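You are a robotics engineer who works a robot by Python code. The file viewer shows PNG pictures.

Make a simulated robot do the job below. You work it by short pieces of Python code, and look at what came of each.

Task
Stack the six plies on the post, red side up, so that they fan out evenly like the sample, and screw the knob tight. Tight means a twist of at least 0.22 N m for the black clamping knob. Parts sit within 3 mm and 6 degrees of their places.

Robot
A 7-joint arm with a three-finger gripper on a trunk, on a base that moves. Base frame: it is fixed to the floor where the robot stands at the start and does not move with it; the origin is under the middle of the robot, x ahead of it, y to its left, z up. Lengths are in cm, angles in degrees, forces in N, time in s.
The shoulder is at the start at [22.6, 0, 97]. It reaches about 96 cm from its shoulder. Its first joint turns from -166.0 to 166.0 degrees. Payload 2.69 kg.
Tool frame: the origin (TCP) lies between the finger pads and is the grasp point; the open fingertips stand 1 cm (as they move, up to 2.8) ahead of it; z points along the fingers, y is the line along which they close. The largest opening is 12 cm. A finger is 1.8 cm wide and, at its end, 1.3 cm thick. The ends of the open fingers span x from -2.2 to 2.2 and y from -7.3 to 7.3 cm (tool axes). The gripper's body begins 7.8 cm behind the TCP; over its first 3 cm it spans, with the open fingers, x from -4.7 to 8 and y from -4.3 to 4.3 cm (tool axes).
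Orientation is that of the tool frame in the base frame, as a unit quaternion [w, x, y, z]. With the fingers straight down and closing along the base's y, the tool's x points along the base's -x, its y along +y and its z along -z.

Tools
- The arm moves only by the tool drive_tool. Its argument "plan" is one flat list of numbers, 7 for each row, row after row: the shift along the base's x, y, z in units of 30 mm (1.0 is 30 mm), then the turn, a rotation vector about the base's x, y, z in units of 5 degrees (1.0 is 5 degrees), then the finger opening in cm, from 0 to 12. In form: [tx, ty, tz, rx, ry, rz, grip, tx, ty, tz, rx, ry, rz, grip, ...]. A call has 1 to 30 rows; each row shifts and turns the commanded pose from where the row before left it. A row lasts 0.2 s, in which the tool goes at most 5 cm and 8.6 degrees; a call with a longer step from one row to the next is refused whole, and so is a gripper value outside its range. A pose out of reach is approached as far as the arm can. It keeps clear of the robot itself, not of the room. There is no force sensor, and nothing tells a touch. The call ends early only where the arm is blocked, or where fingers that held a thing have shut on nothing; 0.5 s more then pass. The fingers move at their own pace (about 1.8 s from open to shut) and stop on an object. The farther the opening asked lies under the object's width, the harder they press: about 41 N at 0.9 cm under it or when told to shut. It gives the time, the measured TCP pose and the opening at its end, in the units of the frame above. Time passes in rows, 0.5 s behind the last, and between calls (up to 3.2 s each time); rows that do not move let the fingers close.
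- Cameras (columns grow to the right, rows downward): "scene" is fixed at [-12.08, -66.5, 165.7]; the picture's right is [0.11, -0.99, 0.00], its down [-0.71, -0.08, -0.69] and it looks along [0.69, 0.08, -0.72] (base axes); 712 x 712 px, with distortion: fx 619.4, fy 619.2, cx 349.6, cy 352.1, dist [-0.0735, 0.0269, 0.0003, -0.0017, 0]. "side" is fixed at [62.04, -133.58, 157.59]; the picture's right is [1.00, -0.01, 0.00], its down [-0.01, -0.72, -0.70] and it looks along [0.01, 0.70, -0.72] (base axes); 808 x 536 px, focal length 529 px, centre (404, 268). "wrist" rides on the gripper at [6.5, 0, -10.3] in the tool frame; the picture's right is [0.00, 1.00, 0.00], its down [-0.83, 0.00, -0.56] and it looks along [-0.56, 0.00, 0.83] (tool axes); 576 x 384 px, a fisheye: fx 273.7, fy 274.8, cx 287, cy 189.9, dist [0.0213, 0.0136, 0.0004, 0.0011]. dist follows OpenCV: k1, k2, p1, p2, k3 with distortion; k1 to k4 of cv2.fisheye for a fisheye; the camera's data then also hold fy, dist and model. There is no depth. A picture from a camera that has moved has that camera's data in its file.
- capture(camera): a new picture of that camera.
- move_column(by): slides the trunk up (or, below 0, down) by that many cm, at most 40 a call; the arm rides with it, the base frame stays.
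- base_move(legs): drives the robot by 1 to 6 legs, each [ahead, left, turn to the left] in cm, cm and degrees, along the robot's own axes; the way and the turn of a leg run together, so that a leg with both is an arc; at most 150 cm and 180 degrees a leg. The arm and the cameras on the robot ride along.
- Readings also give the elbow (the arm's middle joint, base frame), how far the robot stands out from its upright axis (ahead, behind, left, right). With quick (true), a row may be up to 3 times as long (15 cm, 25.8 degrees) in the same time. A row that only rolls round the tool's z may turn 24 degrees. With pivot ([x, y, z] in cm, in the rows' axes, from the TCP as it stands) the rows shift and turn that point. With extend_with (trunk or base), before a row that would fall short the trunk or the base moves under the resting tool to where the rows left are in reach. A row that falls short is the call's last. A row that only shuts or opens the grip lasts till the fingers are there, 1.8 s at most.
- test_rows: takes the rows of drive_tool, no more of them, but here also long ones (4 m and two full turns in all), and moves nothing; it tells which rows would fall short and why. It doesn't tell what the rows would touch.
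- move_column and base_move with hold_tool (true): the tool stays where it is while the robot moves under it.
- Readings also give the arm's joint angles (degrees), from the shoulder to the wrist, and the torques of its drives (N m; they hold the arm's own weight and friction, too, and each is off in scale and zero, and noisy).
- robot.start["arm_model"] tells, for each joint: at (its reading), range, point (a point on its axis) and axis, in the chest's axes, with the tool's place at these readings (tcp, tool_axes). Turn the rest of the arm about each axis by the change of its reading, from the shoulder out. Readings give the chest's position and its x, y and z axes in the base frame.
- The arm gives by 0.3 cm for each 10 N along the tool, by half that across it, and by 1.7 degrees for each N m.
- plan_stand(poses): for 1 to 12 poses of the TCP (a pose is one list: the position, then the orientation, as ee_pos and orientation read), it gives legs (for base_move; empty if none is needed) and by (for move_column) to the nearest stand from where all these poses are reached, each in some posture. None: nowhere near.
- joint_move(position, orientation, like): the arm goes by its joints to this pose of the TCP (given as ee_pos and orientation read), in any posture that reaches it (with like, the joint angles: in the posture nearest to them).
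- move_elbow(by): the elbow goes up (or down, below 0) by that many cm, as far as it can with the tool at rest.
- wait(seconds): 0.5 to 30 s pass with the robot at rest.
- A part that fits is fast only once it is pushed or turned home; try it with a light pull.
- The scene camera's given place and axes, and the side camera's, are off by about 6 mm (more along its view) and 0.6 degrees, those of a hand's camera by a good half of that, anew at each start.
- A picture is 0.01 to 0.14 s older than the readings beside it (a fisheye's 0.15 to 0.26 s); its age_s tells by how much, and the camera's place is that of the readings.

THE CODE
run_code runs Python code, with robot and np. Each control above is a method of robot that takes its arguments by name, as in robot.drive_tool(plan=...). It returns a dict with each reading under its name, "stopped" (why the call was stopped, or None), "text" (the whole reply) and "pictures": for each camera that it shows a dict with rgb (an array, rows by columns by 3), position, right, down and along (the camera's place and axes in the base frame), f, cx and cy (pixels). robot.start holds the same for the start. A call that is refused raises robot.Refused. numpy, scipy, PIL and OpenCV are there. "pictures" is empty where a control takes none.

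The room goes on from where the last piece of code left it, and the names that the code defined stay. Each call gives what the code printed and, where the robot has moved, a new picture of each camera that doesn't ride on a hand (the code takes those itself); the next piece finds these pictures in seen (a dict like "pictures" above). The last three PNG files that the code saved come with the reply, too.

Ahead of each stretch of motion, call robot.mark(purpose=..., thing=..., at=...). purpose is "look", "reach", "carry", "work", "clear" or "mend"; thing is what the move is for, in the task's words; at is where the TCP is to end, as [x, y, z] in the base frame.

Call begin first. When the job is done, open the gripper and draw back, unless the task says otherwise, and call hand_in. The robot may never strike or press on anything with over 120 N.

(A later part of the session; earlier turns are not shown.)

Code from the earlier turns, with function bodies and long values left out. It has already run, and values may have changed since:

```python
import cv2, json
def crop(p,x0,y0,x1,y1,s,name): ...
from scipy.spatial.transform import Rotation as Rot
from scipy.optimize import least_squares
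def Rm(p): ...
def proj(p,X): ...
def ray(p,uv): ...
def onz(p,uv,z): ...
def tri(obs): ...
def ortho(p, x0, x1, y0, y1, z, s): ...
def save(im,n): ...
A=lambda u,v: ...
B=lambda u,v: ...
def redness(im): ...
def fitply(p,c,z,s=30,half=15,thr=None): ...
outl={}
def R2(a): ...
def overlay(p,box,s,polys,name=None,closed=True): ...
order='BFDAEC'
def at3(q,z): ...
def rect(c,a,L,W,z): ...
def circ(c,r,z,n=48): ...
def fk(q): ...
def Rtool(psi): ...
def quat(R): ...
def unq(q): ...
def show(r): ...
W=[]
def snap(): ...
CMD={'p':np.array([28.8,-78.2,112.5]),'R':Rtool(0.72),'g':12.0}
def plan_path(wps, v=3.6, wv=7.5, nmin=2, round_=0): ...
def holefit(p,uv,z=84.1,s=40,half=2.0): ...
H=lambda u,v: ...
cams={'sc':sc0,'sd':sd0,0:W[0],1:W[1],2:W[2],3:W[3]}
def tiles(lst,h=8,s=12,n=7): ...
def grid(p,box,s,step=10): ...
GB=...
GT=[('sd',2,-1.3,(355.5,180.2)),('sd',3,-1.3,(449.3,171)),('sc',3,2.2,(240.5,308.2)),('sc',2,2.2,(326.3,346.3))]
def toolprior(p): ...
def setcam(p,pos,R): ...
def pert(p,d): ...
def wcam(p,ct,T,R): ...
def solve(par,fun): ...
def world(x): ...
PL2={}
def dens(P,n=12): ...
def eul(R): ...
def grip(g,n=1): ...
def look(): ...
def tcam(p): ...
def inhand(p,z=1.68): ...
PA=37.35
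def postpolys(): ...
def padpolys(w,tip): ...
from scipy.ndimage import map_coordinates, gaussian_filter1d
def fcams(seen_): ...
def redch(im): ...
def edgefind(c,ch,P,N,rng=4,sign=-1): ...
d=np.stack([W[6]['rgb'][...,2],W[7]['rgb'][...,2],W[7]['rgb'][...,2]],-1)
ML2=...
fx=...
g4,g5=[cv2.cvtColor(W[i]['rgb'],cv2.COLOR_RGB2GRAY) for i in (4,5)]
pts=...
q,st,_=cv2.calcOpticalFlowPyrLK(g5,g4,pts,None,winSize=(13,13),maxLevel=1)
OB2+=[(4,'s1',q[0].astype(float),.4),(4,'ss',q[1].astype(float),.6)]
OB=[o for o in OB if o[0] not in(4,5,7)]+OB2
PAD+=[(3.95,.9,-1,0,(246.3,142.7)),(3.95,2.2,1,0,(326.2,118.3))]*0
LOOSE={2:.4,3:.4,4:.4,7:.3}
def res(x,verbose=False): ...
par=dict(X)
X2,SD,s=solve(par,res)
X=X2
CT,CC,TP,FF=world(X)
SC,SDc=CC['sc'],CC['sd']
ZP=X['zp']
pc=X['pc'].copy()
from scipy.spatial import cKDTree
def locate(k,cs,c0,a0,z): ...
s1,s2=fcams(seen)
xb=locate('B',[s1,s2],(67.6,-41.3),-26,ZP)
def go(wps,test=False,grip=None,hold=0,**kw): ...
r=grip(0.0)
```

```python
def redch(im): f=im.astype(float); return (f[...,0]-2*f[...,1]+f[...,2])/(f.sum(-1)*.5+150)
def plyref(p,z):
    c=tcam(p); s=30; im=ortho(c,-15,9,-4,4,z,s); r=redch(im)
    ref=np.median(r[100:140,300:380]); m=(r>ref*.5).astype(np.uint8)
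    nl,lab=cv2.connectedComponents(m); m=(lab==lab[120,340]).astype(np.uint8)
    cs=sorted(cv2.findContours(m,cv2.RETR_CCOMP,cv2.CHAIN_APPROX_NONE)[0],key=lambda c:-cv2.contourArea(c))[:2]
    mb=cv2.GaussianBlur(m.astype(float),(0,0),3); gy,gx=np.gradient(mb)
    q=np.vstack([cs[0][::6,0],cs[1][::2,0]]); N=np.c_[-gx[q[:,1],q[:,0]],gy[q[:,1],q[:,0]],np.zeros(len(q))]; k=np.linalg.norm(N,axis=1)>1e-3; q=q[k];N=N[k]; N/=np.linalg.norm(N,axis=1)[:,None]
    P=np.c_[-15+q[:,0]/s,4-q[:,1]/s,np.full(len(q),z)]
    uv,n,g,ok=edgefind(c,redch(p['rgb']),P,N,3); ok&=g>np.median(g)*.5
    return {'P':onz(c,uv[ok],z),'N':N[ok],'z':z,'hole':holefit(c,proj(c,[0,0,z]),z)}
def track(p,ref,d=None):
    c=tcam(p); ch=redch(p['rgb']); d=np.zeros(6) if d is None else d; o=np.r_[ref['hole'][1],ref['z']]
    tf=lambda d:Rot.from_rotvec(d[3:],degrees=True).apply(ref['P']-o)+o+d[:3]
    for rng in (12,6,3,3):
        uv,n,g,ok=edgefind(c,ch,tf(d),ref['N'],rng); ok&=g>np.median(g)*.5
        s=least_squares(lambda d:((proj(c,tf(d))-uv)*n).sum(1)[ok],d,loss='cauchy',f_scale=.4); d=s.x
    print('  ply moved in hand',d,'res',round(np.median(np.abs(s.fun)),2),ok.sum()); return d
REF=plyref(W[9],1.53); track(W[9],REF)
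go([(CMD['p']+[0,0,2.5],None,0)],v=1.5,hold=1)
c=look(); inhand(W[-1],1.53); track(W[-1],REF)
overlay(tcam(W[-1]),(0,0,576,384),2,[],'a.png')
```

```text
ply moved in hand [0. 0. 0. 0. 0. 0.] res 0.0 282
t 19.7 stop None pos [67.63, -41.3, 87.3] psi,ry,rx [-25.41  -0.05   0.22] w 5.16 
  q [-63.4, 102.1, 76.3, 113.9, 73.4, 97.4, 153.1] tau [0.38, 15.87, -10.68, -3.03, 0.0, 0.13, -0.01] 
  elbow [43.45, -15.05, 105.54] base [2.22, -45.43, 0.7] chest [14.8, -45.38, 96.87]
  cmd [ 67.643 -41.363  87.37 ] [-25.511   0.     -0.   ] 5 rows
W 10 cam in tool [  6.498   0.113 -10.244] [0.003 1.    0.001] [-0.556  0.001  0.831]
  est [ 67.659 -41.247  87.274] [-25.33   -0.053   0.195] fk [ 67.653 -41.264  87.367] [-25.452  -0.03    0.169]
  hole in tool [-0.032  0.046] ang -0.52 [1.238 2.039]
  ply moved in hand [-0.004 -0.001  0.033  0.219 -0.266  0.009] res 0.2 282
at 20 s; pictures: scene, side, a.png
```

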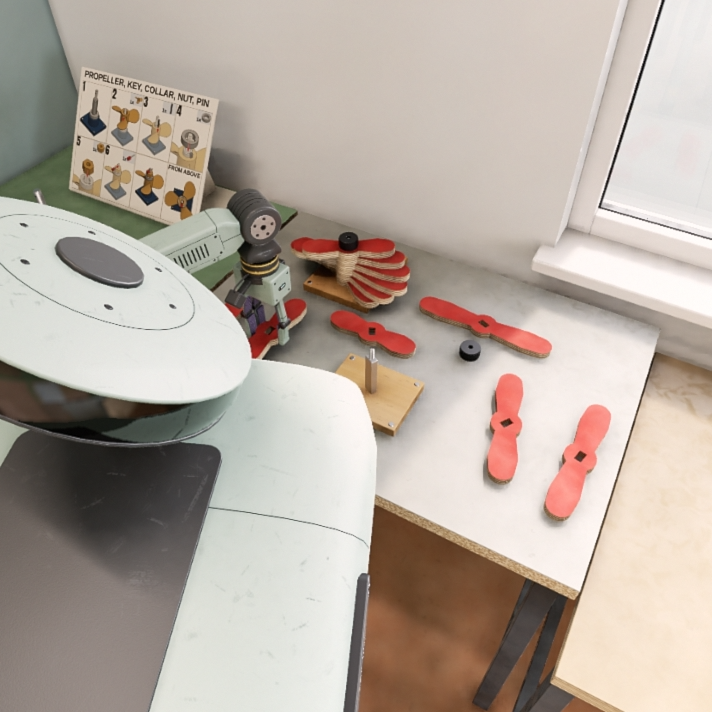

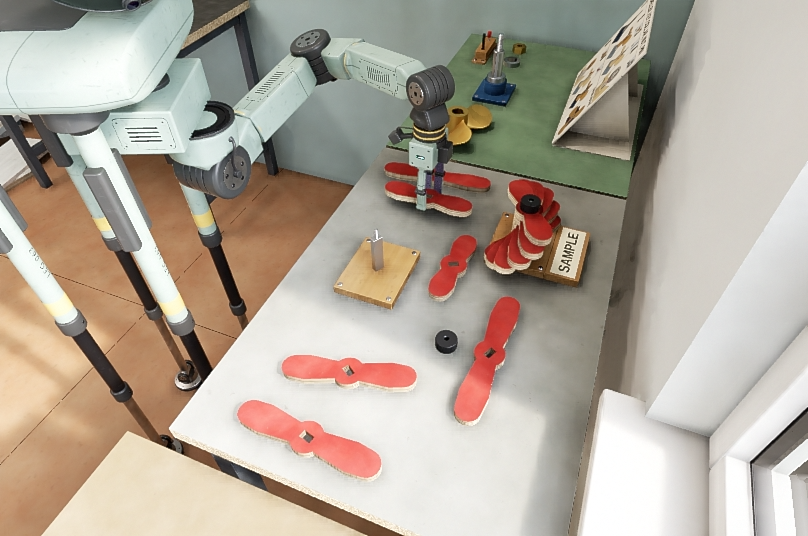

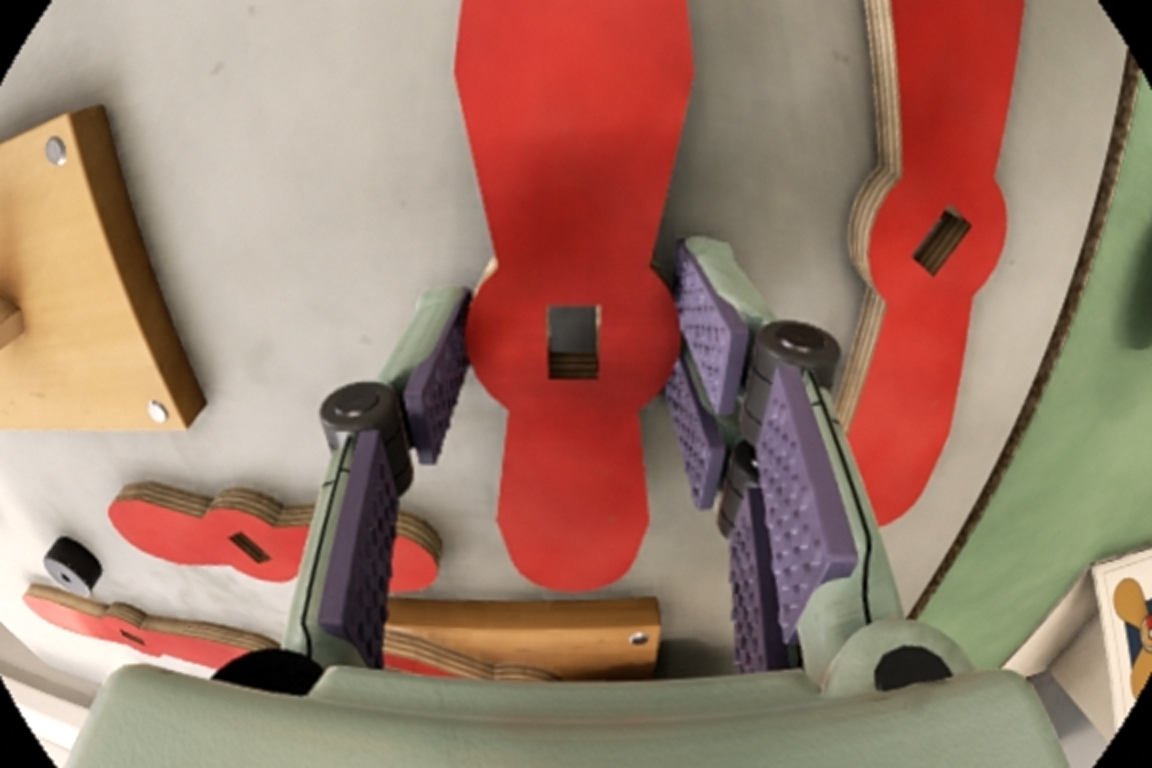

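```python
robot.mark(purpose='carry',thing='first ply',at=[57.25,-61.2,86.5])
r=go([([66.5,-43,93],-18,0),([63,-50,97.6],8,0),([pc[0],pc[1],97.3],37.0,0)],v=2.8,wv=6.5,hold=1)
c=look(); inhand(W[-1],1.53); track(W[-1],REF)
overlay(c,(0,0,576,384),2,postpolys(),'a.png')
c7=CC[7]
for z in(91.4,91.6,91.8):
    q=onz(c7,np.array([(280.2,117.7),(299.7,117.7),(299,147.5),(280.2,147.5)]),z)[:,:2]; print(z,((q-pc)@R2(PA)).ravel())
print((onz(c7,np.array([(282.4,89.5),(296.8,89.5)]),83.53)[:,:2]-pc)@R2(PA))
for z in (93.4,93.6,93.8): print((onz(c7,np.array([(290,152.3),(282.8,144),(297.3,144)]),z)[:,:2]-pc)@R2(PA))
```

```text
t 22.6 stop None pos [56.95, -61.03, 97.13] psi,ry,rx [37.09 -0.14  0.29] w 5.16 
  q [-40.5, 114.3, 64.2, 117.9, 56.4, 99.3, 57.7] tau [0.46, 12.3, -8.73, -5.02, 0.07, 0.0, -0.08] 
  elbow [51.31, -26.56, 113.06] base [2.22, -45.43, 0.7] chest [14.81, -45.39, 96.88]
  cmd [ 57.252 -61.203  97.3  ] [37.  0. -0.] 14 rows
W 11 cam in tool [  6.495  -0.227 -10.324] [ 0.006  1.    -0.003] [-0.556  0.006  0.831]
  est [ 57.003 -61.091  97.143] [37.262 -0.111  0.359] fk [ 57.124 -61.197  97.274] [37.182 -0.182  0.223]
  hole in tool [-0.032  0.044] ang -0.28 [1.263 2.021]
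  ply moved in hand [-0.023 -0.008  0.036  0.906 -0.413  0.093] res 0.39 262
91.4 [-0.94  -0.566 -0.943  0.639  1.097  0.633  1.1   -0.591]
91.6 [-1.008 -0.56  -1.011  0.63   1.004  0.625  1.006 -0.584]
91.8 [-1.077 -0.554 -1.079  0.622  0.911  0.616  0.913 -0.578]
[[-0.916 -0.585]
 [-0.918  0.683]]
[[ 0.471  0.034]
 [-0.052 -0.376]
 [-0.053  0.446]]
[[ 0.374  0.033]
 [-0.142 -0.372]
 [-0.144  0.439]]
[[ 0.276  0.031]
 [-0.232 -0.367]
 [-0.234  0.431]]
at 23 s; pictures: scene, side, a.png
```

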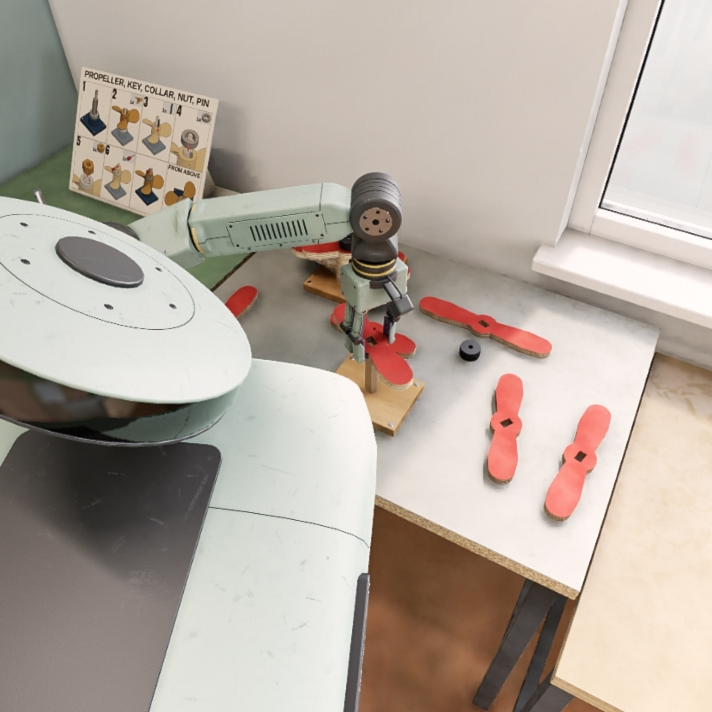

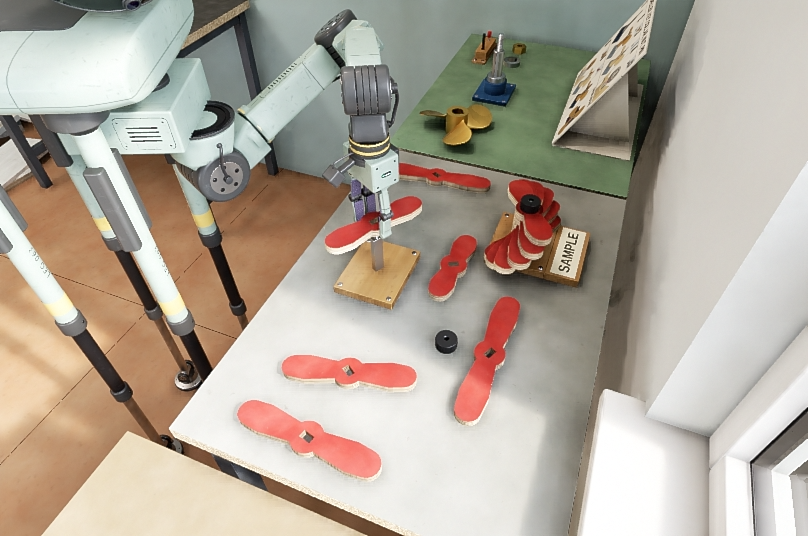

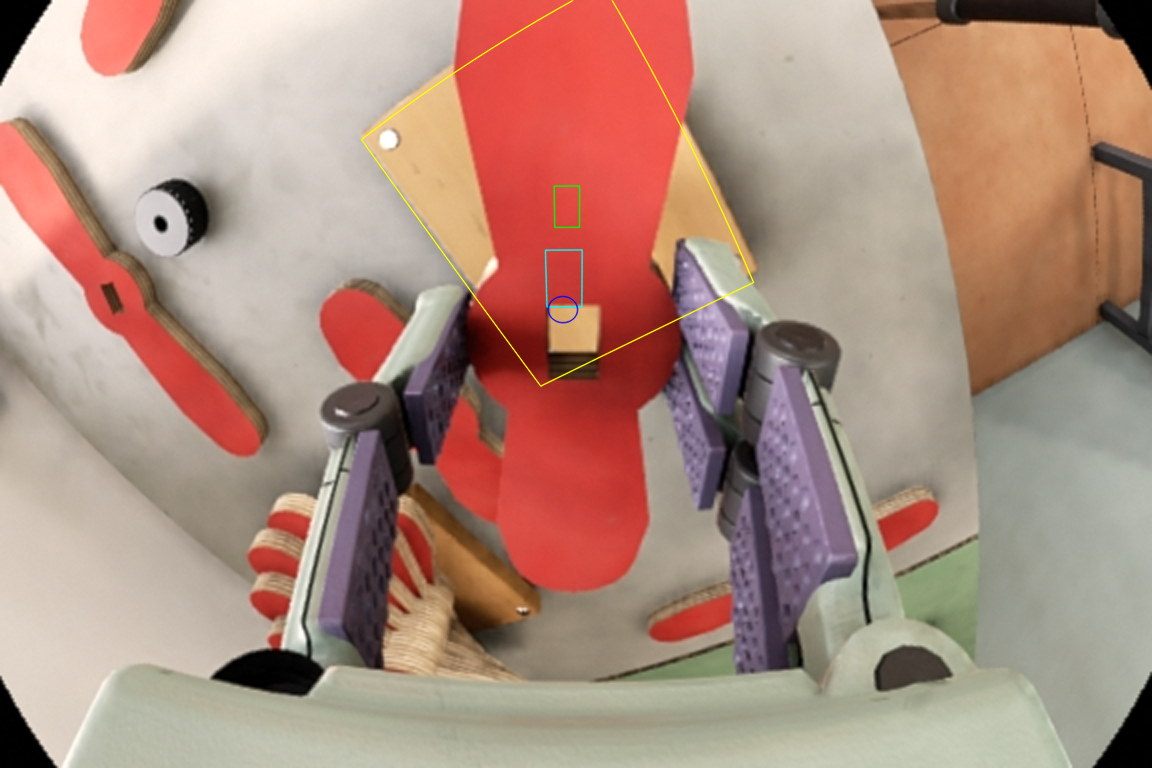

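```python
ZT=ZP-1.4; ZB=ZT+1.6
def yel(im): f=im.astype(float); return (f[...,0]-f[...,2])/(f.sum(-1)*.5+150)
def lum(im): return im.astype(float).mean(-1)/255
CH={'y':yel,'r':redch,'l':lum}
def rectedges(c,a,L,Wd,z,step=.3,m=.5):
    P=[];N=[]
    for n,h,l in [((1,0),L,Wd),((-1,0),L,Wd),((0,1),Wd,L),((0,-1),Wd,L)]:
        n=np.array(n,float); t=np.array([-n[1],n[0]])
        for s in np.arange(-l/2+m,l/2-m+1e-6,step): P.append(n*h/2+t*s); N.append(n)
    return at3(np.array(P)@R2(a).T+c,z),at3(np.array(N)@R2(a).T,0)
def circedges(c,r,z,n=40): P=circ(c,r,z,n); return P,(P-[*c,z])/r
def plyedges(k,c,a,z):
    O=gaussian_filter1d(outl[k],6,axis=0,mode='wrap'); t=np.roll(O,-4,0)-np.roll(O,4,0); N=np.c_[t[:,1],-t[:,0]]/np.linalg.norm(t,axis=1)[:,None]
    N*=np.sign((N*O).sum()); return at3(O[::14]@R2(a).T+c,z),at3(N[::14]@R2(a).T,0)
def handmask(p,ply=None):
    m=np.zeros((384,576),np.uint8)
    for poly in [[(410,278),(500,278),(500,345),(465,470),(430,500),(400,680),(270,680),(312,450),(312,390),(385,365)],[(645,228),(735,230),(775,310),(848,320),(850,420),(915,610),(990,660),(715,680),(700,515),(665,515),(638,390)],[(0,640),(1152,640),(1152,768),(0,768)]]:
        cv2.fillPoly(m,[np.array(poly)//2],1)
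    if ply is not None:
        for z in(1.5,3.): cv2.fillPoly(m,[proj(tcam(p),at3(outl[ply],z)).astype(np.int32)],1)
    yy,xx=np.mgrid[:384,:576]; m[np.hypot(xx-287,yy-190)>312]=1
    return cv2.dilate(m,np.ones((11,11),np.uint8))
def vis(c,P,m):
    uv=np.round(proj(c,P)).astype(int); ok=(uv[:,0]>3)&(uv[:,0]<572)&(uv[:,1]>3)&(uv[:,1]<380); ok[ok]=m[uv[ok,1],uv[ok,0]]==0; return ok
# plate fit from the views without a ply
for i in (7,2):
    c=CC[i]; x=np.array([*pc,X['pa'],15,12.])
    for it in range(2):
        P,N=rectedges(x[:2],x[2],15,12,ZB); uv,n,g,ok=edgefind(c,yel(c['rgb']),P,N,3); ok&=vis(c,P,handmask(c))&(g>.02); Q=onz(c,uv[ok],ZB)[:,:2]; nl=np.round(N[ok,:2]@R2(x[2]))
        s=least_squares(lambda x:(((Q-x[:2])@R2(x[2]))*nl).sum(1)-np.abs(nl)@x[3:]/2,x,loss='cauchy',f_scale=.03); x=s.x
    print(i,x,(x[:2]-pc)@R2(PA),np.median(np.abs(s.fun)),ok.sum())
    if i==7: PLATE=x
EM={'plate':(*rectedges(PLATE[:2],PLATE[2],PLATE[3],PLATE[4],ZB),'y',-1)}
def addref(name,c,P,N,ch,sign,m,rng=3):
    uv,n,g,ok=edgefind(c,CH[ch](c['rgb']),P,N,rng,sign); ok&=vis(c,P,m); ok&=g>np.median(g[ok])*.5
    Q=onz(c,uv[ok],P[0,2]); print(name,ok.sum(),np.round(np.percentile(((Q-P[ok])*N[ok]).sum(1),[5,50,95]),2)); EM[name]=(Q,N[ok],ch,sign)
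m7=handmask(W[7])
for k in 'CDEA': addref(k,CC[7],*plyedges(k,*PL2[k],ZP),'r',-1,m7)
addref('K',CC[7],*circedges(X['K'][:2],.45,ZT+2,24),'l',1,m7)
e=onz(CC[7],np.array([H(895,60),H(962,330)]),ZT); t=(e[1]-e[0])/np.linalg.norm(e[1]-e[0]); print(e,np.degrees(np.arctan2(t[1],t[0])))
addref('table',CC[7],np.linspace(e[0],e[1]+t*15,50),np.tile([-t[1],t[0],0],(50,1)),'y',1,m7,5)
def localize(p,names,ply=None,draw=None,m=None):
    T0=(p['prior'][0]+p['fk'][0])/2; R0=Rot.concatenate([p['prior'][1],p['fk'][1]]).mean(); m=handmask(p,ply) if m is None else m; chs={k:f(p['rgb']) for k,f in CH.items()}
    cam=lambda d:wcam(p,CT,T0+d[:3],Rot.from_rotvec(d[3:],degrees=True)*R0); d=np.zeros(6)
    for rng in (7,4,2.5,2.5):
        c=cam(d); D=[]
        for k in names:
            P,N,ch,sg=EM[k]; uv,n,g,ok=edgefind(c,chs[ch],P,N,rng,sg); ok&=vis(c,P,m)
            if ok.sum()>3: ok&=g>max(np.median(g[ok])*.5,.01); D.append((P[ok],uv[ok],n[ok],k))
        P,uv,n=[np.vstack([a[i] for a in D]) for i in range(3)]
        s=least_squares(lambda d:np.r_[((proj(cam(d),P)-uv)*n).sum(1)/.4,d/[.3,.3,.3,.2,.2,.3]],d,loss='cauchy'); d=s.x
    T=T0+d[:3]; R=Rot.from_rotvec(d[3:],degrees=True)*R0; c=cam(d); p['vis']=(T,R); p['cam']=c
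    print('  vis',T,eul(R),{a[3]:(len(a[0]),round(float(np.median(np.abs(((proj(c,a[0])-a[1])*a[2]).sum(1)))),2)) for a in D if len(a[0])})
    if draw:
        im=overlay(c,(0,0,576,384),2,postpolys()[:3])
        for q in proj(c,P): cv2.circle(im,tuple(np.round((q+.5)*2-.5).astype(int)),1,(0,255,0),-1)
        save(im,draw)
    return T,R
PC=pc+R2(PA)@[0,.03]; ZS=91.6; ZU=93.57
def postpolys(): return [dens(P) for P in [rect(PC,PA,2,1.2,ZB),rect(PC,PA,2,1.2,ZS),circ(PC,.4,ZU),rect(pc,X['pa'],15,12,ZB)]]
ALL=['plate','C','D','E','A','K','table']
localize(W[7],ALL)
localize(W[9],ALL,'B'); localize(W[10],ALL,'B')
T,R=localize(W[11],ALL,'B','a.png')
h=T+R.apply([-.035,.045,2.95]); print('hole bottom',h,'err',h[:2]-PC,(h[:2]-PC)@R2(PA))
```

```text
7 [ 57.232 -61.162  67.329  15.129  12.145] [0.009 0.045] 0.007500124396141672 117
2 [ 57.194 -61.132  67.332  15.156  12.309] [-0.003  0.092] 0.007016097669913179 95
C 40 [-0.01  0.06  0.12]
D 105 [-0.1   0.02  0.19]
E 17 [0.1  0.14 0.18]
A 27 [-0.17  0.06  0.12]
K 24 [-0.09  0.    0.06]
[[ 41.976 -53.793  81.925]
 [ 48.236 -37.925  81.925]] 68.46886636467893
table 37 [-0.38 -0.21 -0.01]
  vis [ 57.454 -61.3    97.722] [37.26  -0.158 -0.077] {'plate': (116, 0.1), 'C': (40, 0.0), 'D': (105, 0.0), 'E': (17, 0.0), 'A': (27, 0.0), 'K': (24, 0.0), 'table': (37, 0.0)}
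  vis [ 67.513 -41.383  84.844] [-25.378  -0.272   0.051] {'plate': (72, 0.09), 'C': (19, 0.13), 'D': (9, 0.11), 'K': (24, 0.25)}
  vis [ 67.589 -41.323  87.303] [-25.417  -0.202   0.097] {'plate': (56, 0.1), 'C': (19, 0.1), 'D': (32, 0.15), 'K': (24, 0.2)}
  vis [ 57.351 -60.782  97.249] [35.94  -0.212  0.041] {'plate': (55, 0.1), 'C': (21, 0.1), 'D': (102, 0.1), 'E': (17, 0.1), 'A': (25, 0.1), 'K': (24, 0.1), 'table': (36, 0.1)}
hole bottom [ 57.364 -60.723  94.299] err [0.13  0.456] [0.38  0.284]
at 23 s; pictures: a.png
```

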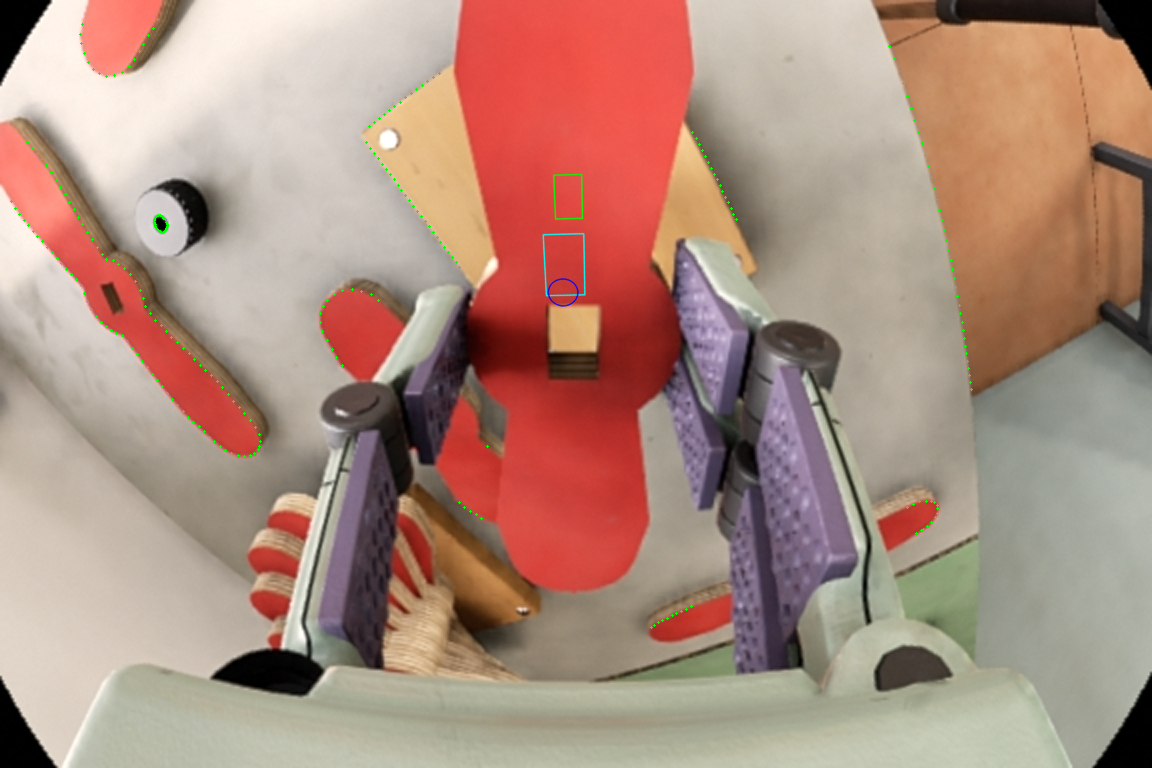

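```python
def wait(s=.5): r=robot.wait(seconds=s); show(r); return r
wait(); c=look(); inhand(W[-1],1.53)
T,R=localize(W[-1],ALL,'B')
h=T+R.apply([-.035,.045,2.95]); print('hole bottom',h,'err',h[:2]-PC,(h[:2]-PC)@R2(PA))
```

```text
t 23.1 stop None pos [56.96, -61.02, 97.11] psi,ry,rx [36.98 -0.04  0.25] w 5.16 
  q [-40.5, 114.3, 64.3, 117.9, 56.4, 99.3, 57.9] tau [0.19, 12.87, -8.85, -5.12, -0.04, 0.08, 0.0] 
  elbow [51.31, -26.56, 113.06] base [2.22, -45.43, 0.7] chest [14.8, -45.38, 96.89]
W 12 cam in tool [  6.392  -0.187 -10.301] [0.006 1.    0.002] [-0.559  0.002  0.829]
  est [ 57.07  -61.042  97.124] [37.14  -0.158  0.288] fk [ 57.136 -61.174  97.222] [37.023 -0.122  0.292]
  hole in tool [-0.043  0.04 ] ang -1.09 [1.265 2.007]
  vis [ 57.112 -61.19   97.224] [37.148 -0.109  0.181] {'plate': (51, 0.1), 'C': (21, 0.1), 'D': (101, 0.1), 'E': (17, 0.1), 'A': (25, 0.09), 'K': (24, 0.0), 'table': (36, 0.1)}
hole bottom [ 57.118 -61.124  94.275] err [-0.116  0.056] [-0.059  0.115]
at 23 s; pictures: scene, side
```

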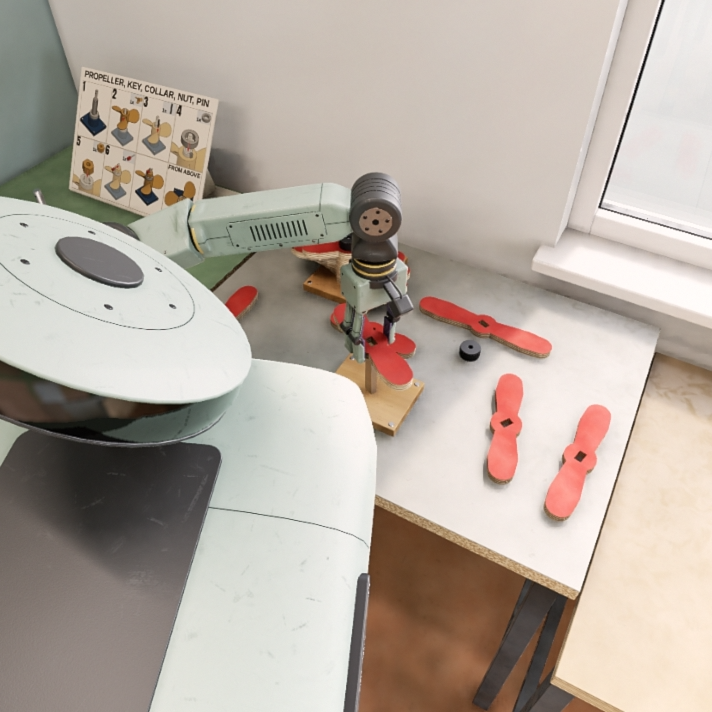

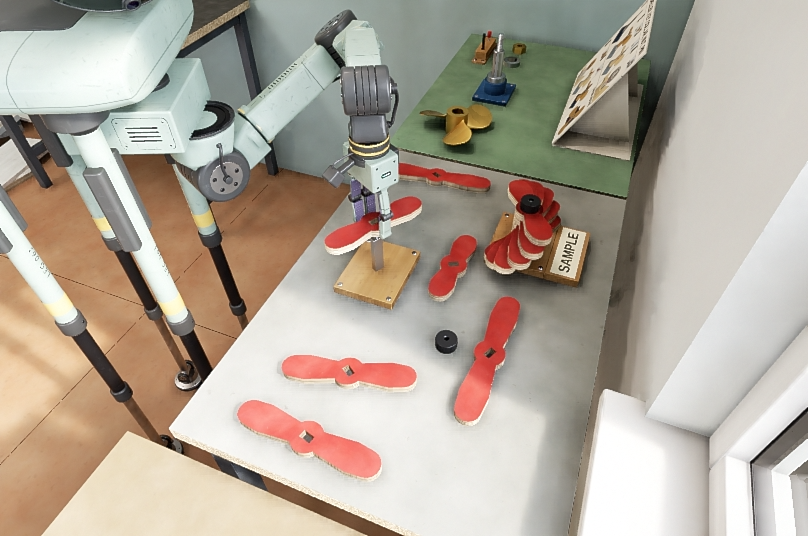

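```python
def plyaxis(ref):
    P=ref['P'][:,:2]; h=ref['hole'][1]; q=P-h; r=np.linalg.norm(q,axis=1)
    bl=P[(np.abs(q[:,0])>2.5)&(np.abs(q[:,0])<5.2)&(np.abs(q[:,1])>1.2)]; hub=P[(np.abs(q[:,0])<1.6)&(r>2.3)]
    def f(x):
        u=np.abs((bl-x[:2])@R2(x[2])); return np.r_[u[:,1]-x[3]-x[4]*u[:,0],np.linalg.norm(hub-x[:2],axis=1)-x[5]]
    s=least_squares(f,[0,0,0,1.4,.15,2.6],loss='cauchy',f_scale=.03); print('  ply in tool: centre, angle, edge, hub r',s.x); return s.x
ax=plyaxis(REF)
def align(T,R,hl,zbot,psi):
    Rn=Rtool(psi); Tn=np.r_[PC,zbot]-Rn.apply(hl); return Tn,Rn
HL=np.array([-.04,.045,2.93])
CMD['p'],CMD['R']=T.copy(),R
Tn,Rn=align(T,R,HL,91.9,PA+ax[2])
go([(Tn+[0,0,1.9],Rn,0),(Tn,Rn,0)],v=1.0)
wait(); c=look()
T,R=localize(W[-1],ALL,'B')
h=T+R.apply(HL); print('hole bottom',h,'err',(h[:2]-PC)@R2(PA))
save(np.hstack([overlay(W[-1]['cam'],(255,130,320,210),10,postpolys()[1:3]),overlay(c,(255,130,320,210),10,[])]),'a.png')
```

```text
ply in tool: centre, angle, edge, hub r [-0.039  0.057  0.162  1.403  0.157  2.621]
t 24.4 stop None pos [57.42, -61.13, 94.95] psi,ry,rx [37.56  0.11 -0.04] w 5.16 
  q [-40.6, 112.6, 66.7, 119.9, 58.5, 97.1, 57.1] tau [-0.3, 12.44, -9.27, -4.73, 0.0, 0.02, -0.04] 
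  elbow [51.6, -26.01, 111.98] base [2.22, -45.43, 0.7] chest [14.8, -45.38, 96.89]
  cmd [ 57.23  -61.239  94.83 ] [37.512  0.    -0.   ] 5 rows
t 24.9 stop None pos [57.43, -61.13, 94.93] psi,ry,rx [37.56  0.11 -0.04] w 5.16 
  q [-40.6, 112.6, 66.7, 119.9, 58.6, 97.1, 57.1] tau [0.34, 12.27, -9.05, -4.77, -0.04, 0.07, -0.02] 
  elbow [51.6, -26.01, 111.98] base [2.22, -45.43, 0.7] chest [14.8, -45.38, 96.89]
W 13 cam in tool [  6.573  -0.051 -10.258] [0.005 1.    0.   ] [-0.554  0.003  0.832]
  est [ 57.402 -61.164  94.905] [37.709  0.129 -0.066] fk [ 57.376 -61.251  94.874] [37.517  0.106 -0.091]
  vis [ 57.373 -61.258  94.916] [37.635  0.133 -0.155] {'plate': (52, 0.1), 'C': (22, 0.2), 'D': (89, 0.1), 'E': (13, 0.1), 'A': (15, 0.1), 'K': (24, 0.1), 'table': (33, 0.1)}
hole bottom [ 57.37  -61.206  91.986] err [ 0.092 -0.104]
at 25 s; pictures: scene, side, a.png
```

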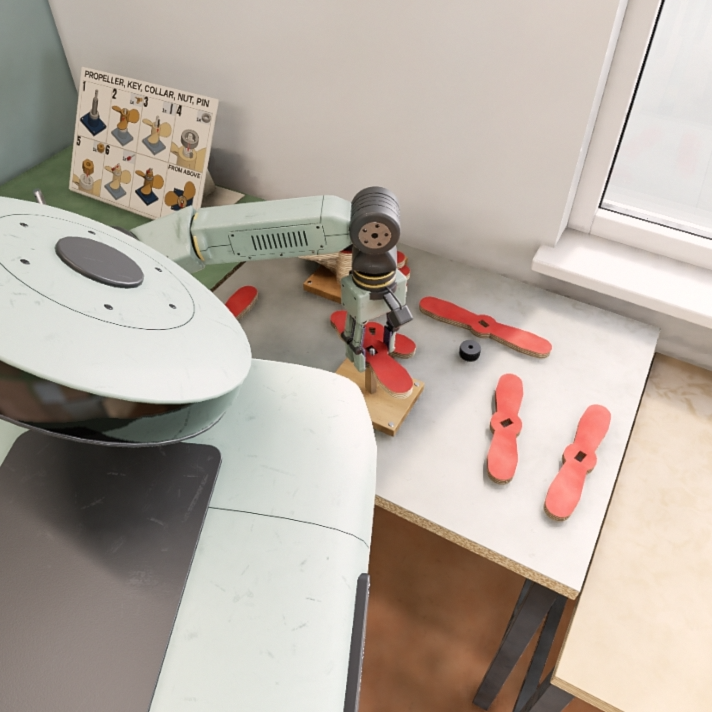

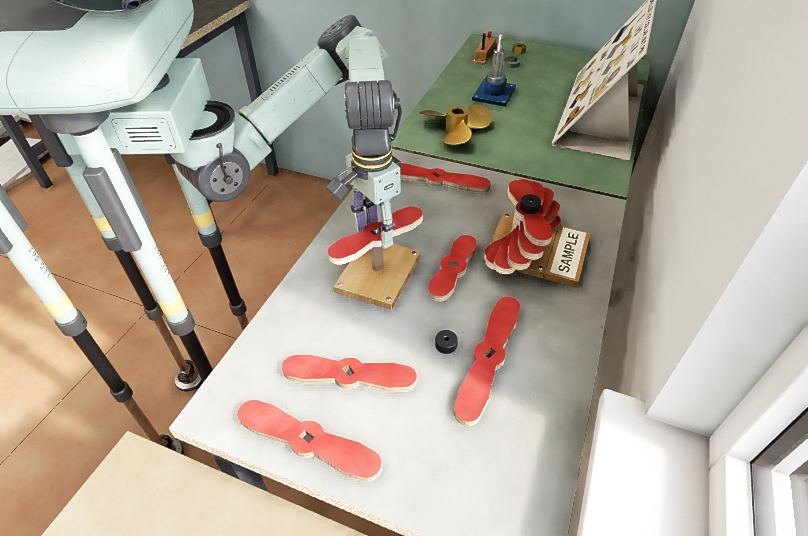

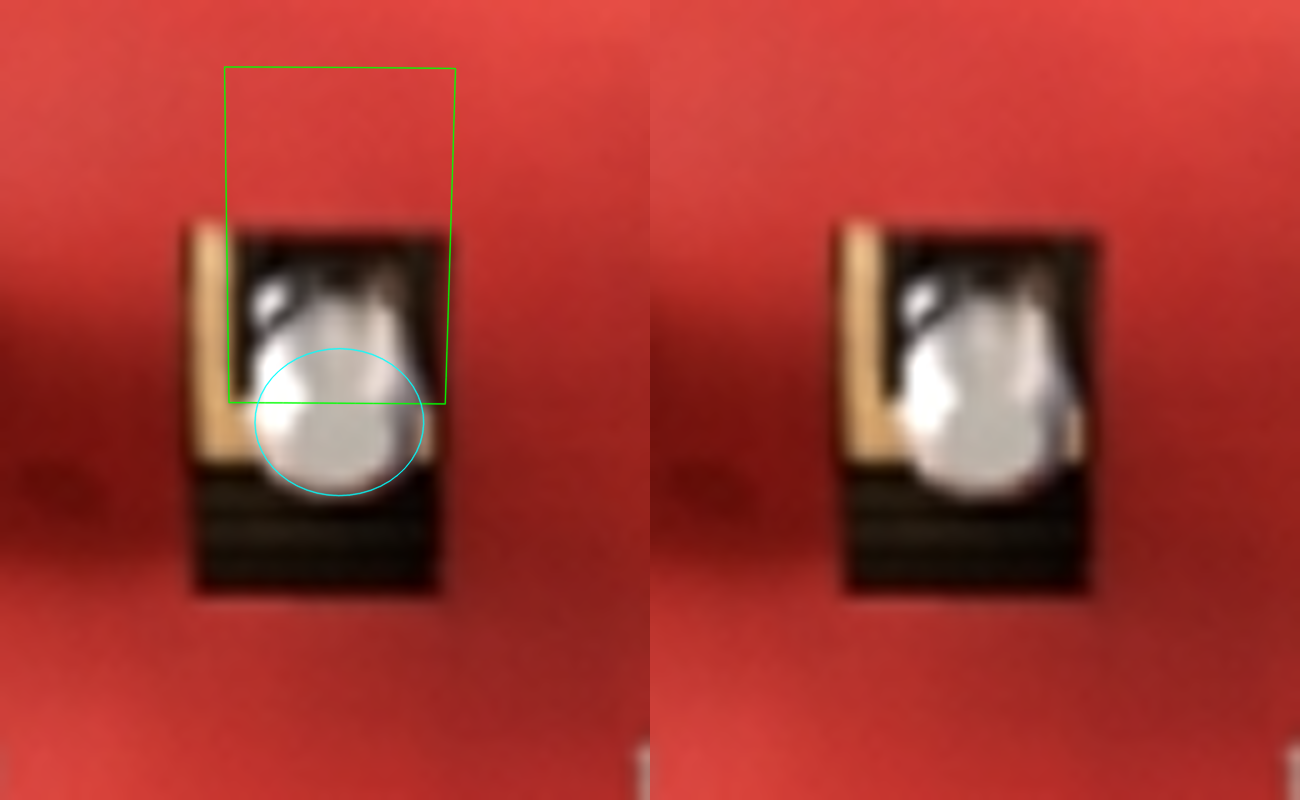

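```python
def rows_to(pts,g=None):
    rows=[]; p,R=CMD['p'],CMD['R']; g=CMD['g'] if g is None else g
    for pn,Rn in pts:
        Rn=R if Rn is None else Rn
        rows+= [*((np.array(pn)-p)/3),*((Rn*R.inv()).as_rotvec(degrees=True)/5),g]; p,R=np.array(pn,float),Rn
    r=robot.drive_tool(plan=[float(x) for x in rows]); CMD.update(p=p,R=R,g=g); r['cmd']=dict(CMD); show(r); print('  cmd',p,eul(R),len(pts),'rows'); return r
CMD['p'],CMD['R']=T.copy(),R
Tn,Rn=align(T,R,HL,91.9,PA+ax[2])
dz=lambda z:np.array([0,0,z])
rows_to([(Tn+dz(z),Rn) for z in(0,-.15,-.35,-.6,-.85,-.87)])
c=look(); T,R=localize(W[-1],ALL,'B'); track(W[-1],REF)
h=T+R.apply(HL); print('hole bottom',h,'err',(h[:2]-PC)@R2(PA))
save(np.hstack([overlay(W[-1]['cam'],(255,130,320,210),10,postpolys()[1:3]),overlay(c,(255,130,320,210),10,[])]),'a.png')
```

```text
t 26.2 stop None pos [57.19, -61.15, 93.89] psi,ry,rx [37.56  0.25  0.03] w 5.16 
  q [-40.7, 112.0, 67.5, 120.9, 59.3, 96.3, 56.8] tau [-0.26, 12.34, -8.99, -4.72, 0.28, 0.09, -0.04] 
  elbow [51.63, -25.94, 111.61] base [2.21, -45.43, 0.7] chest [14.79, -45.38, 96.89]
  cmd [ 57.23  -61.239  93.96 ] [37.512  0.    -0.   ] 6 rows
W 14 cam in tool [  6.465  -0.13  -10.37 ] [0.005 1.    0.002] [-0.555  0.001  0.832]
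  est [ 57.241 -61.187  93.925] [37.699  0.211 -0.012] fk [ 57.252 -61.247  93.983] [37.454  0.23  -0.155]
  vis [ 57.22  -61.213  94.151] [37.604  0.179 -0.139] {'plate': (49, 0.1), 'C': (22, 0.19), 'D': (83, 0.1), 'E': (12, 0.1), 'A': (15, 0.11), 'K': (24, 0.1), 'table': (31, 0.09)}
  ply moved in hand [-0.031 -0.013  0.056 -0.37  -0.242  0.055] res 0.2 264
hole bottom [ 57.215 -61.16   91.221] err [-0.004  0.027]
at 26 s; pictures: scene, side, a.png
```

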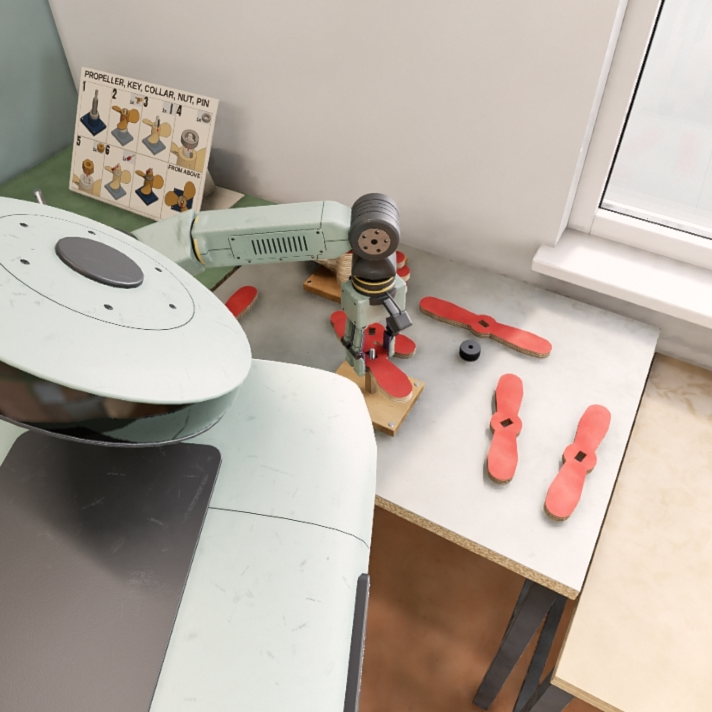

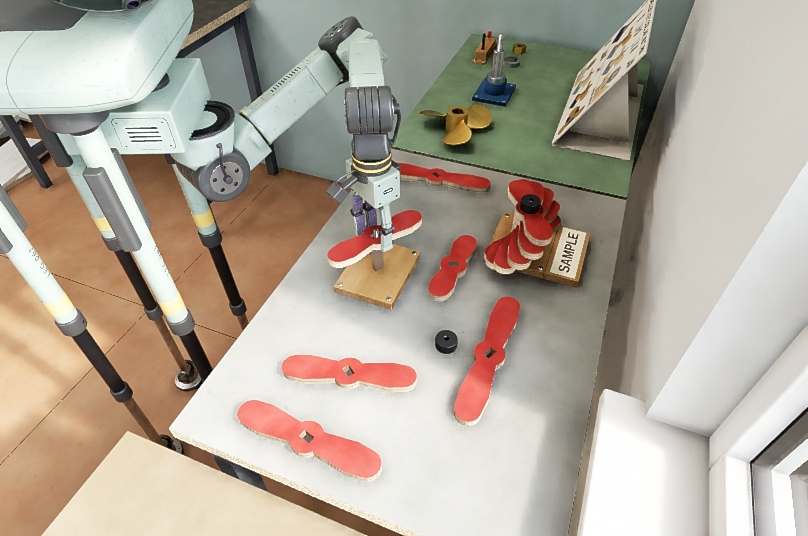

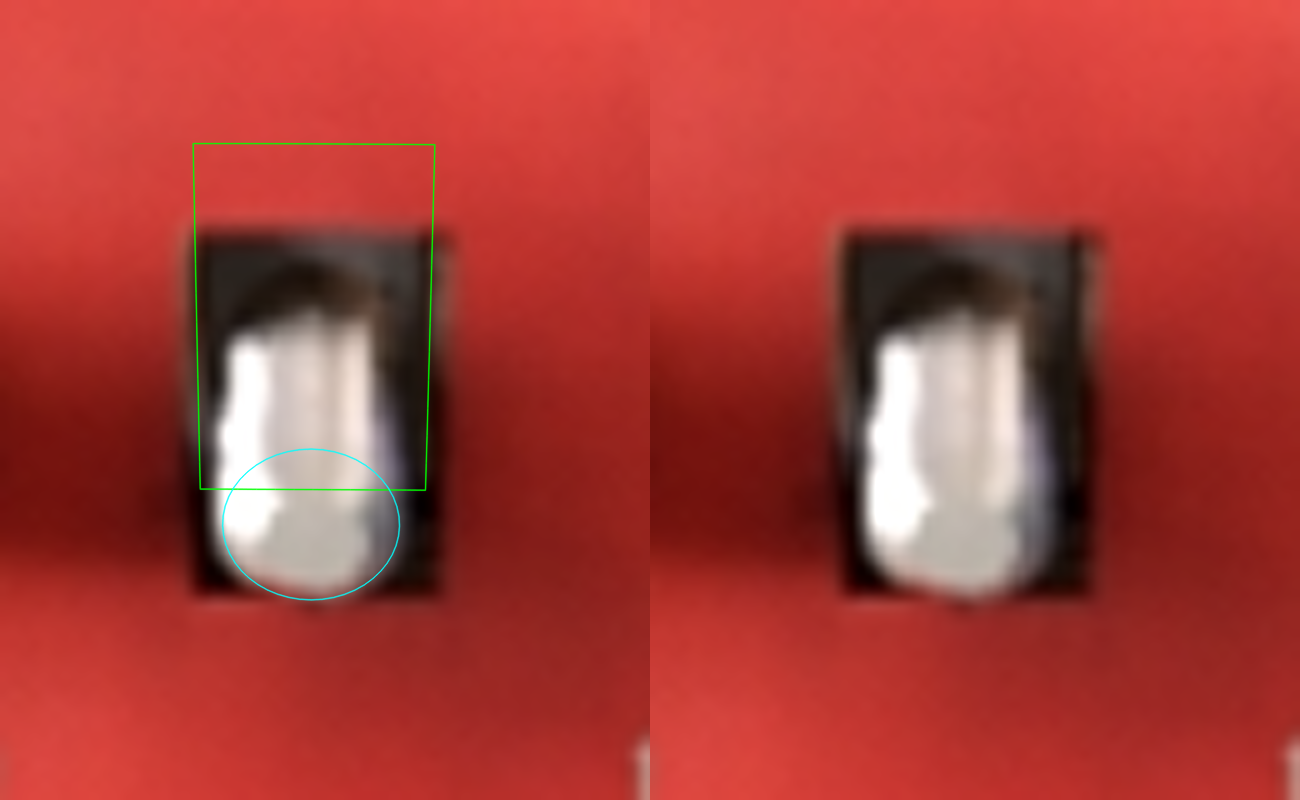

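```python
go([([*CMD['p'][:2],86.5],None,0)],v=1.3)
c=look(); T,R=localize(W[-1],ALL,'B','a.png'); track(W[-1],REF)
h=T+R.apply(HL); print('hole bottom',h,'err',(h[:2]-PC)@R2(PA))
```

```text
t 28.1 stop None pos [57.15, -61.25, 86.66] psi,ry,rx [37.09  0.15  0.07] w 5.16 
  q [-40.3, 107.6, 75.9, 126.8, 67.5, 90.4, 54.9] tau [0.84, 11.64, -7.02, -3.18, -0.04, -0.06, -0.01] 
  elbow [52.74, -25.35, 108.94] base [2.22, -45.43, 0.7] chest [14.77, -45.37, 96.91]
  cmd [ 57.23  -61.239  86.5  ] [37.512  0.    -0.   ] 8 rows
W 15 cam in tool [  6.501  -0.033 -10.362] [0.003 1.    0.002] [-0.557  0.     0.831]
  est [ 57.167 -61.258  86.697] [37.165  0.076  0.066] fk [ 57.216 -61.288  86.656] [37.014  0.09   0.12 ]
  vis [ 57.172 -61.285  86.701] [37.128  0.085 -0.073] {'plate': (68, 0.1), 'C': (20, 0.1), 'D': (52, 0.1), 'K': (18, 0.09), 'table': (19, 0.19)}
  ply moved in hand [ 0.007  0.004 -0.004  0.179  0.047  0.026] res 0.2 190
hole bottom [ 57.173 -61.229  83.771] err [-0.079 -0.002]
at 28 s; pictures: scene, side, a.png
```

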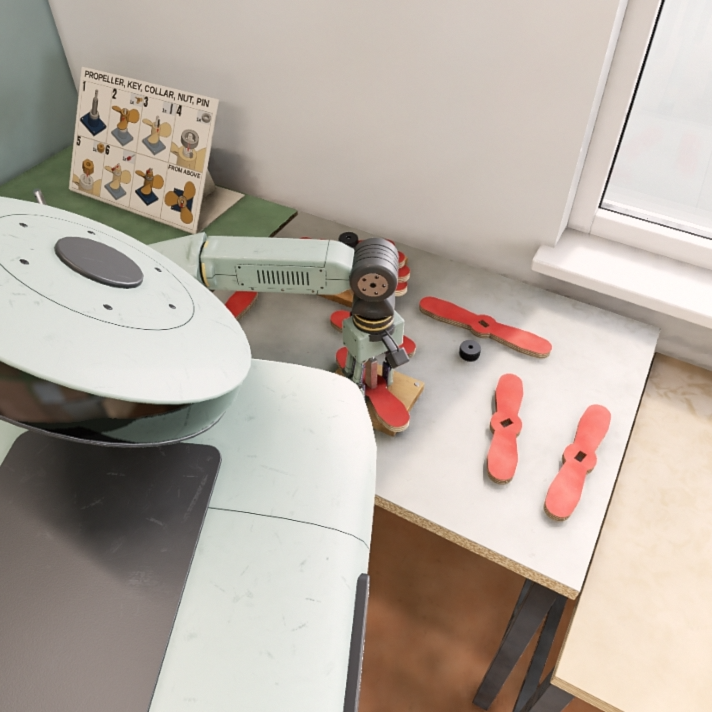

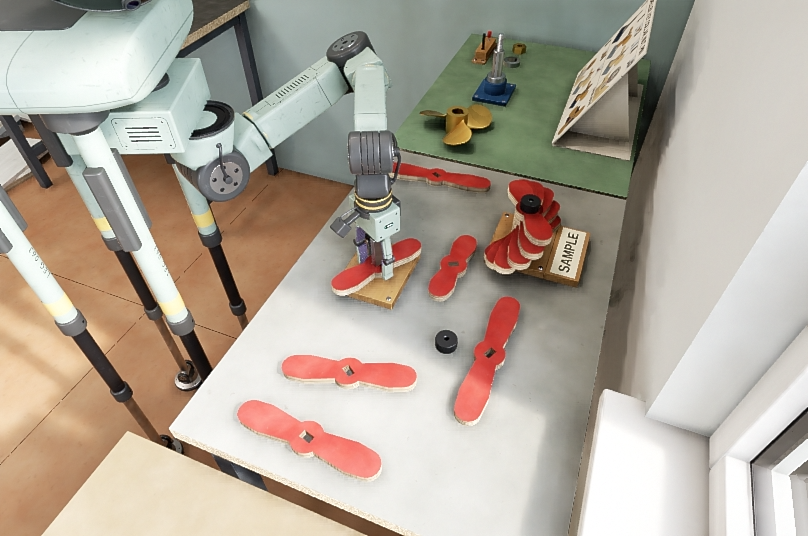

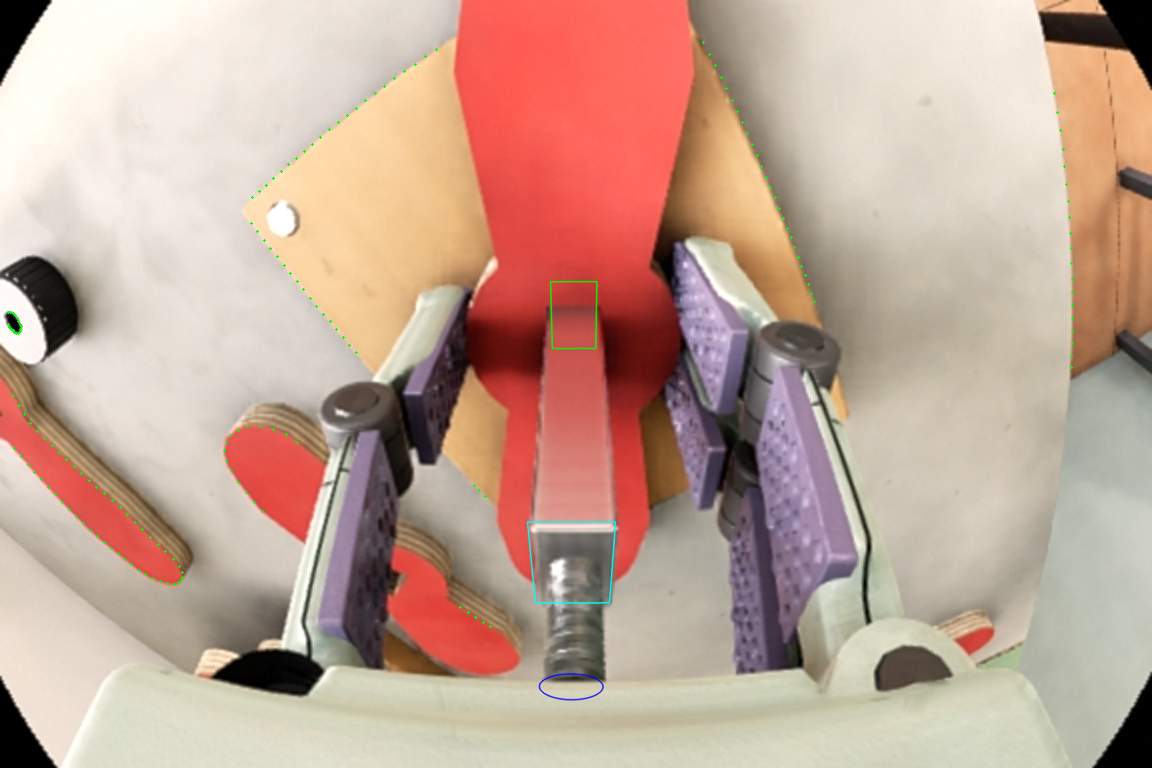

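```python
ZB=83.73
P,N,ch,sg=EM['plate']; EM['plate']=(onz(CC[7],proj(CC[7],P),ZB),N,ch,sg)
CMDPOST=dict(CMD)
robot.mark(purpose='clear',thing='first ply',at=[57.2,-61.2,97])
grip(7.2)
cF,aF=PL2['F']
robot.mark(purpose='reach',thing='second ply',at=[float(cF[0]),float(cF[1]),84.9])
wp=[([PC[0],PC[1]-.1,94],37.5,7.2),([PC[0]-.8,PC[1]-3,97.8],33,7.2),([50,-86,94],-15,7.2),([cF[0]+.05,cF[1]+.2,88.3],aF,7.2),([*cF,87],aF,7.2)]
go(wp,test=True)
go(wp)
c=look(); T,R=W[-1]['fk']; c=wcam(W[-1],CT,T+dz(.35),R); print(holefit(c,proj(c,[*cF,ZP]),ZP),cF)
overlay(c,(0,0,576,384),2,[at3(outl[k]@R2(PL2[k][1]).T+PL2[k][0],ZP) for k in 'FE'],'a.png')
```

```text
t 28.9 stop None pos [57.09, -61.26, 86.49] psi,ry,rx [37.09  0.15  0.07] w 7.25 
  q [-40.4, 107.5, 76.1, 127.0, 67.7, 90.2, 54.8] tau [0.24, 12.9, -9.23, -3.89, -0.05, 0.13, -0.06] 
  elbow [52.64, -25.35, 108.46] base [2.22, -45.43, 0.7] chest [14.79, -45.38, 96.88]
16 rows every row is in reach
t 32.6 stop None pos [47.2, -95.74, 86.99] psi,ry,rx [-25.18   0.02  -0.11] w 7.25 
  q [21.5, 106.3, 87.1, 87.7, 73.8, 93.3, 95.8] tau [0.25, 19.19, -10.76, -2.74, 0.09, 0.03, -0.1] 
  elbow [55.89, -60.96, 107.44] base [2.22, -45.43, 0.7] chest [14.88, -45.36, 97.14]
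  cmd [ 47.265 -95.871  87.   ] [-24.925   0.     -0.   ] 16 rows
W 16 cam in tool [  6.563  -0.036 -10.303] [0.004 1.    0.001] [-0.556  0.001  0.831]
  est [ 47.172 -95.74   86.995] [-25.059   0.011  -0.164] fk [ 47.063 -95.794  86.841] [-25.241   0.041  -0.119]
(array([288.035, 153.208]), array([ 47.298, -95.766]), np.float64(-36.878940040132484), array([1.16, 1.96]), np.float64(2.2771982020547945)) [ 47.265 -95.871]
at 33 s; pictures: scene, side, a.png
```

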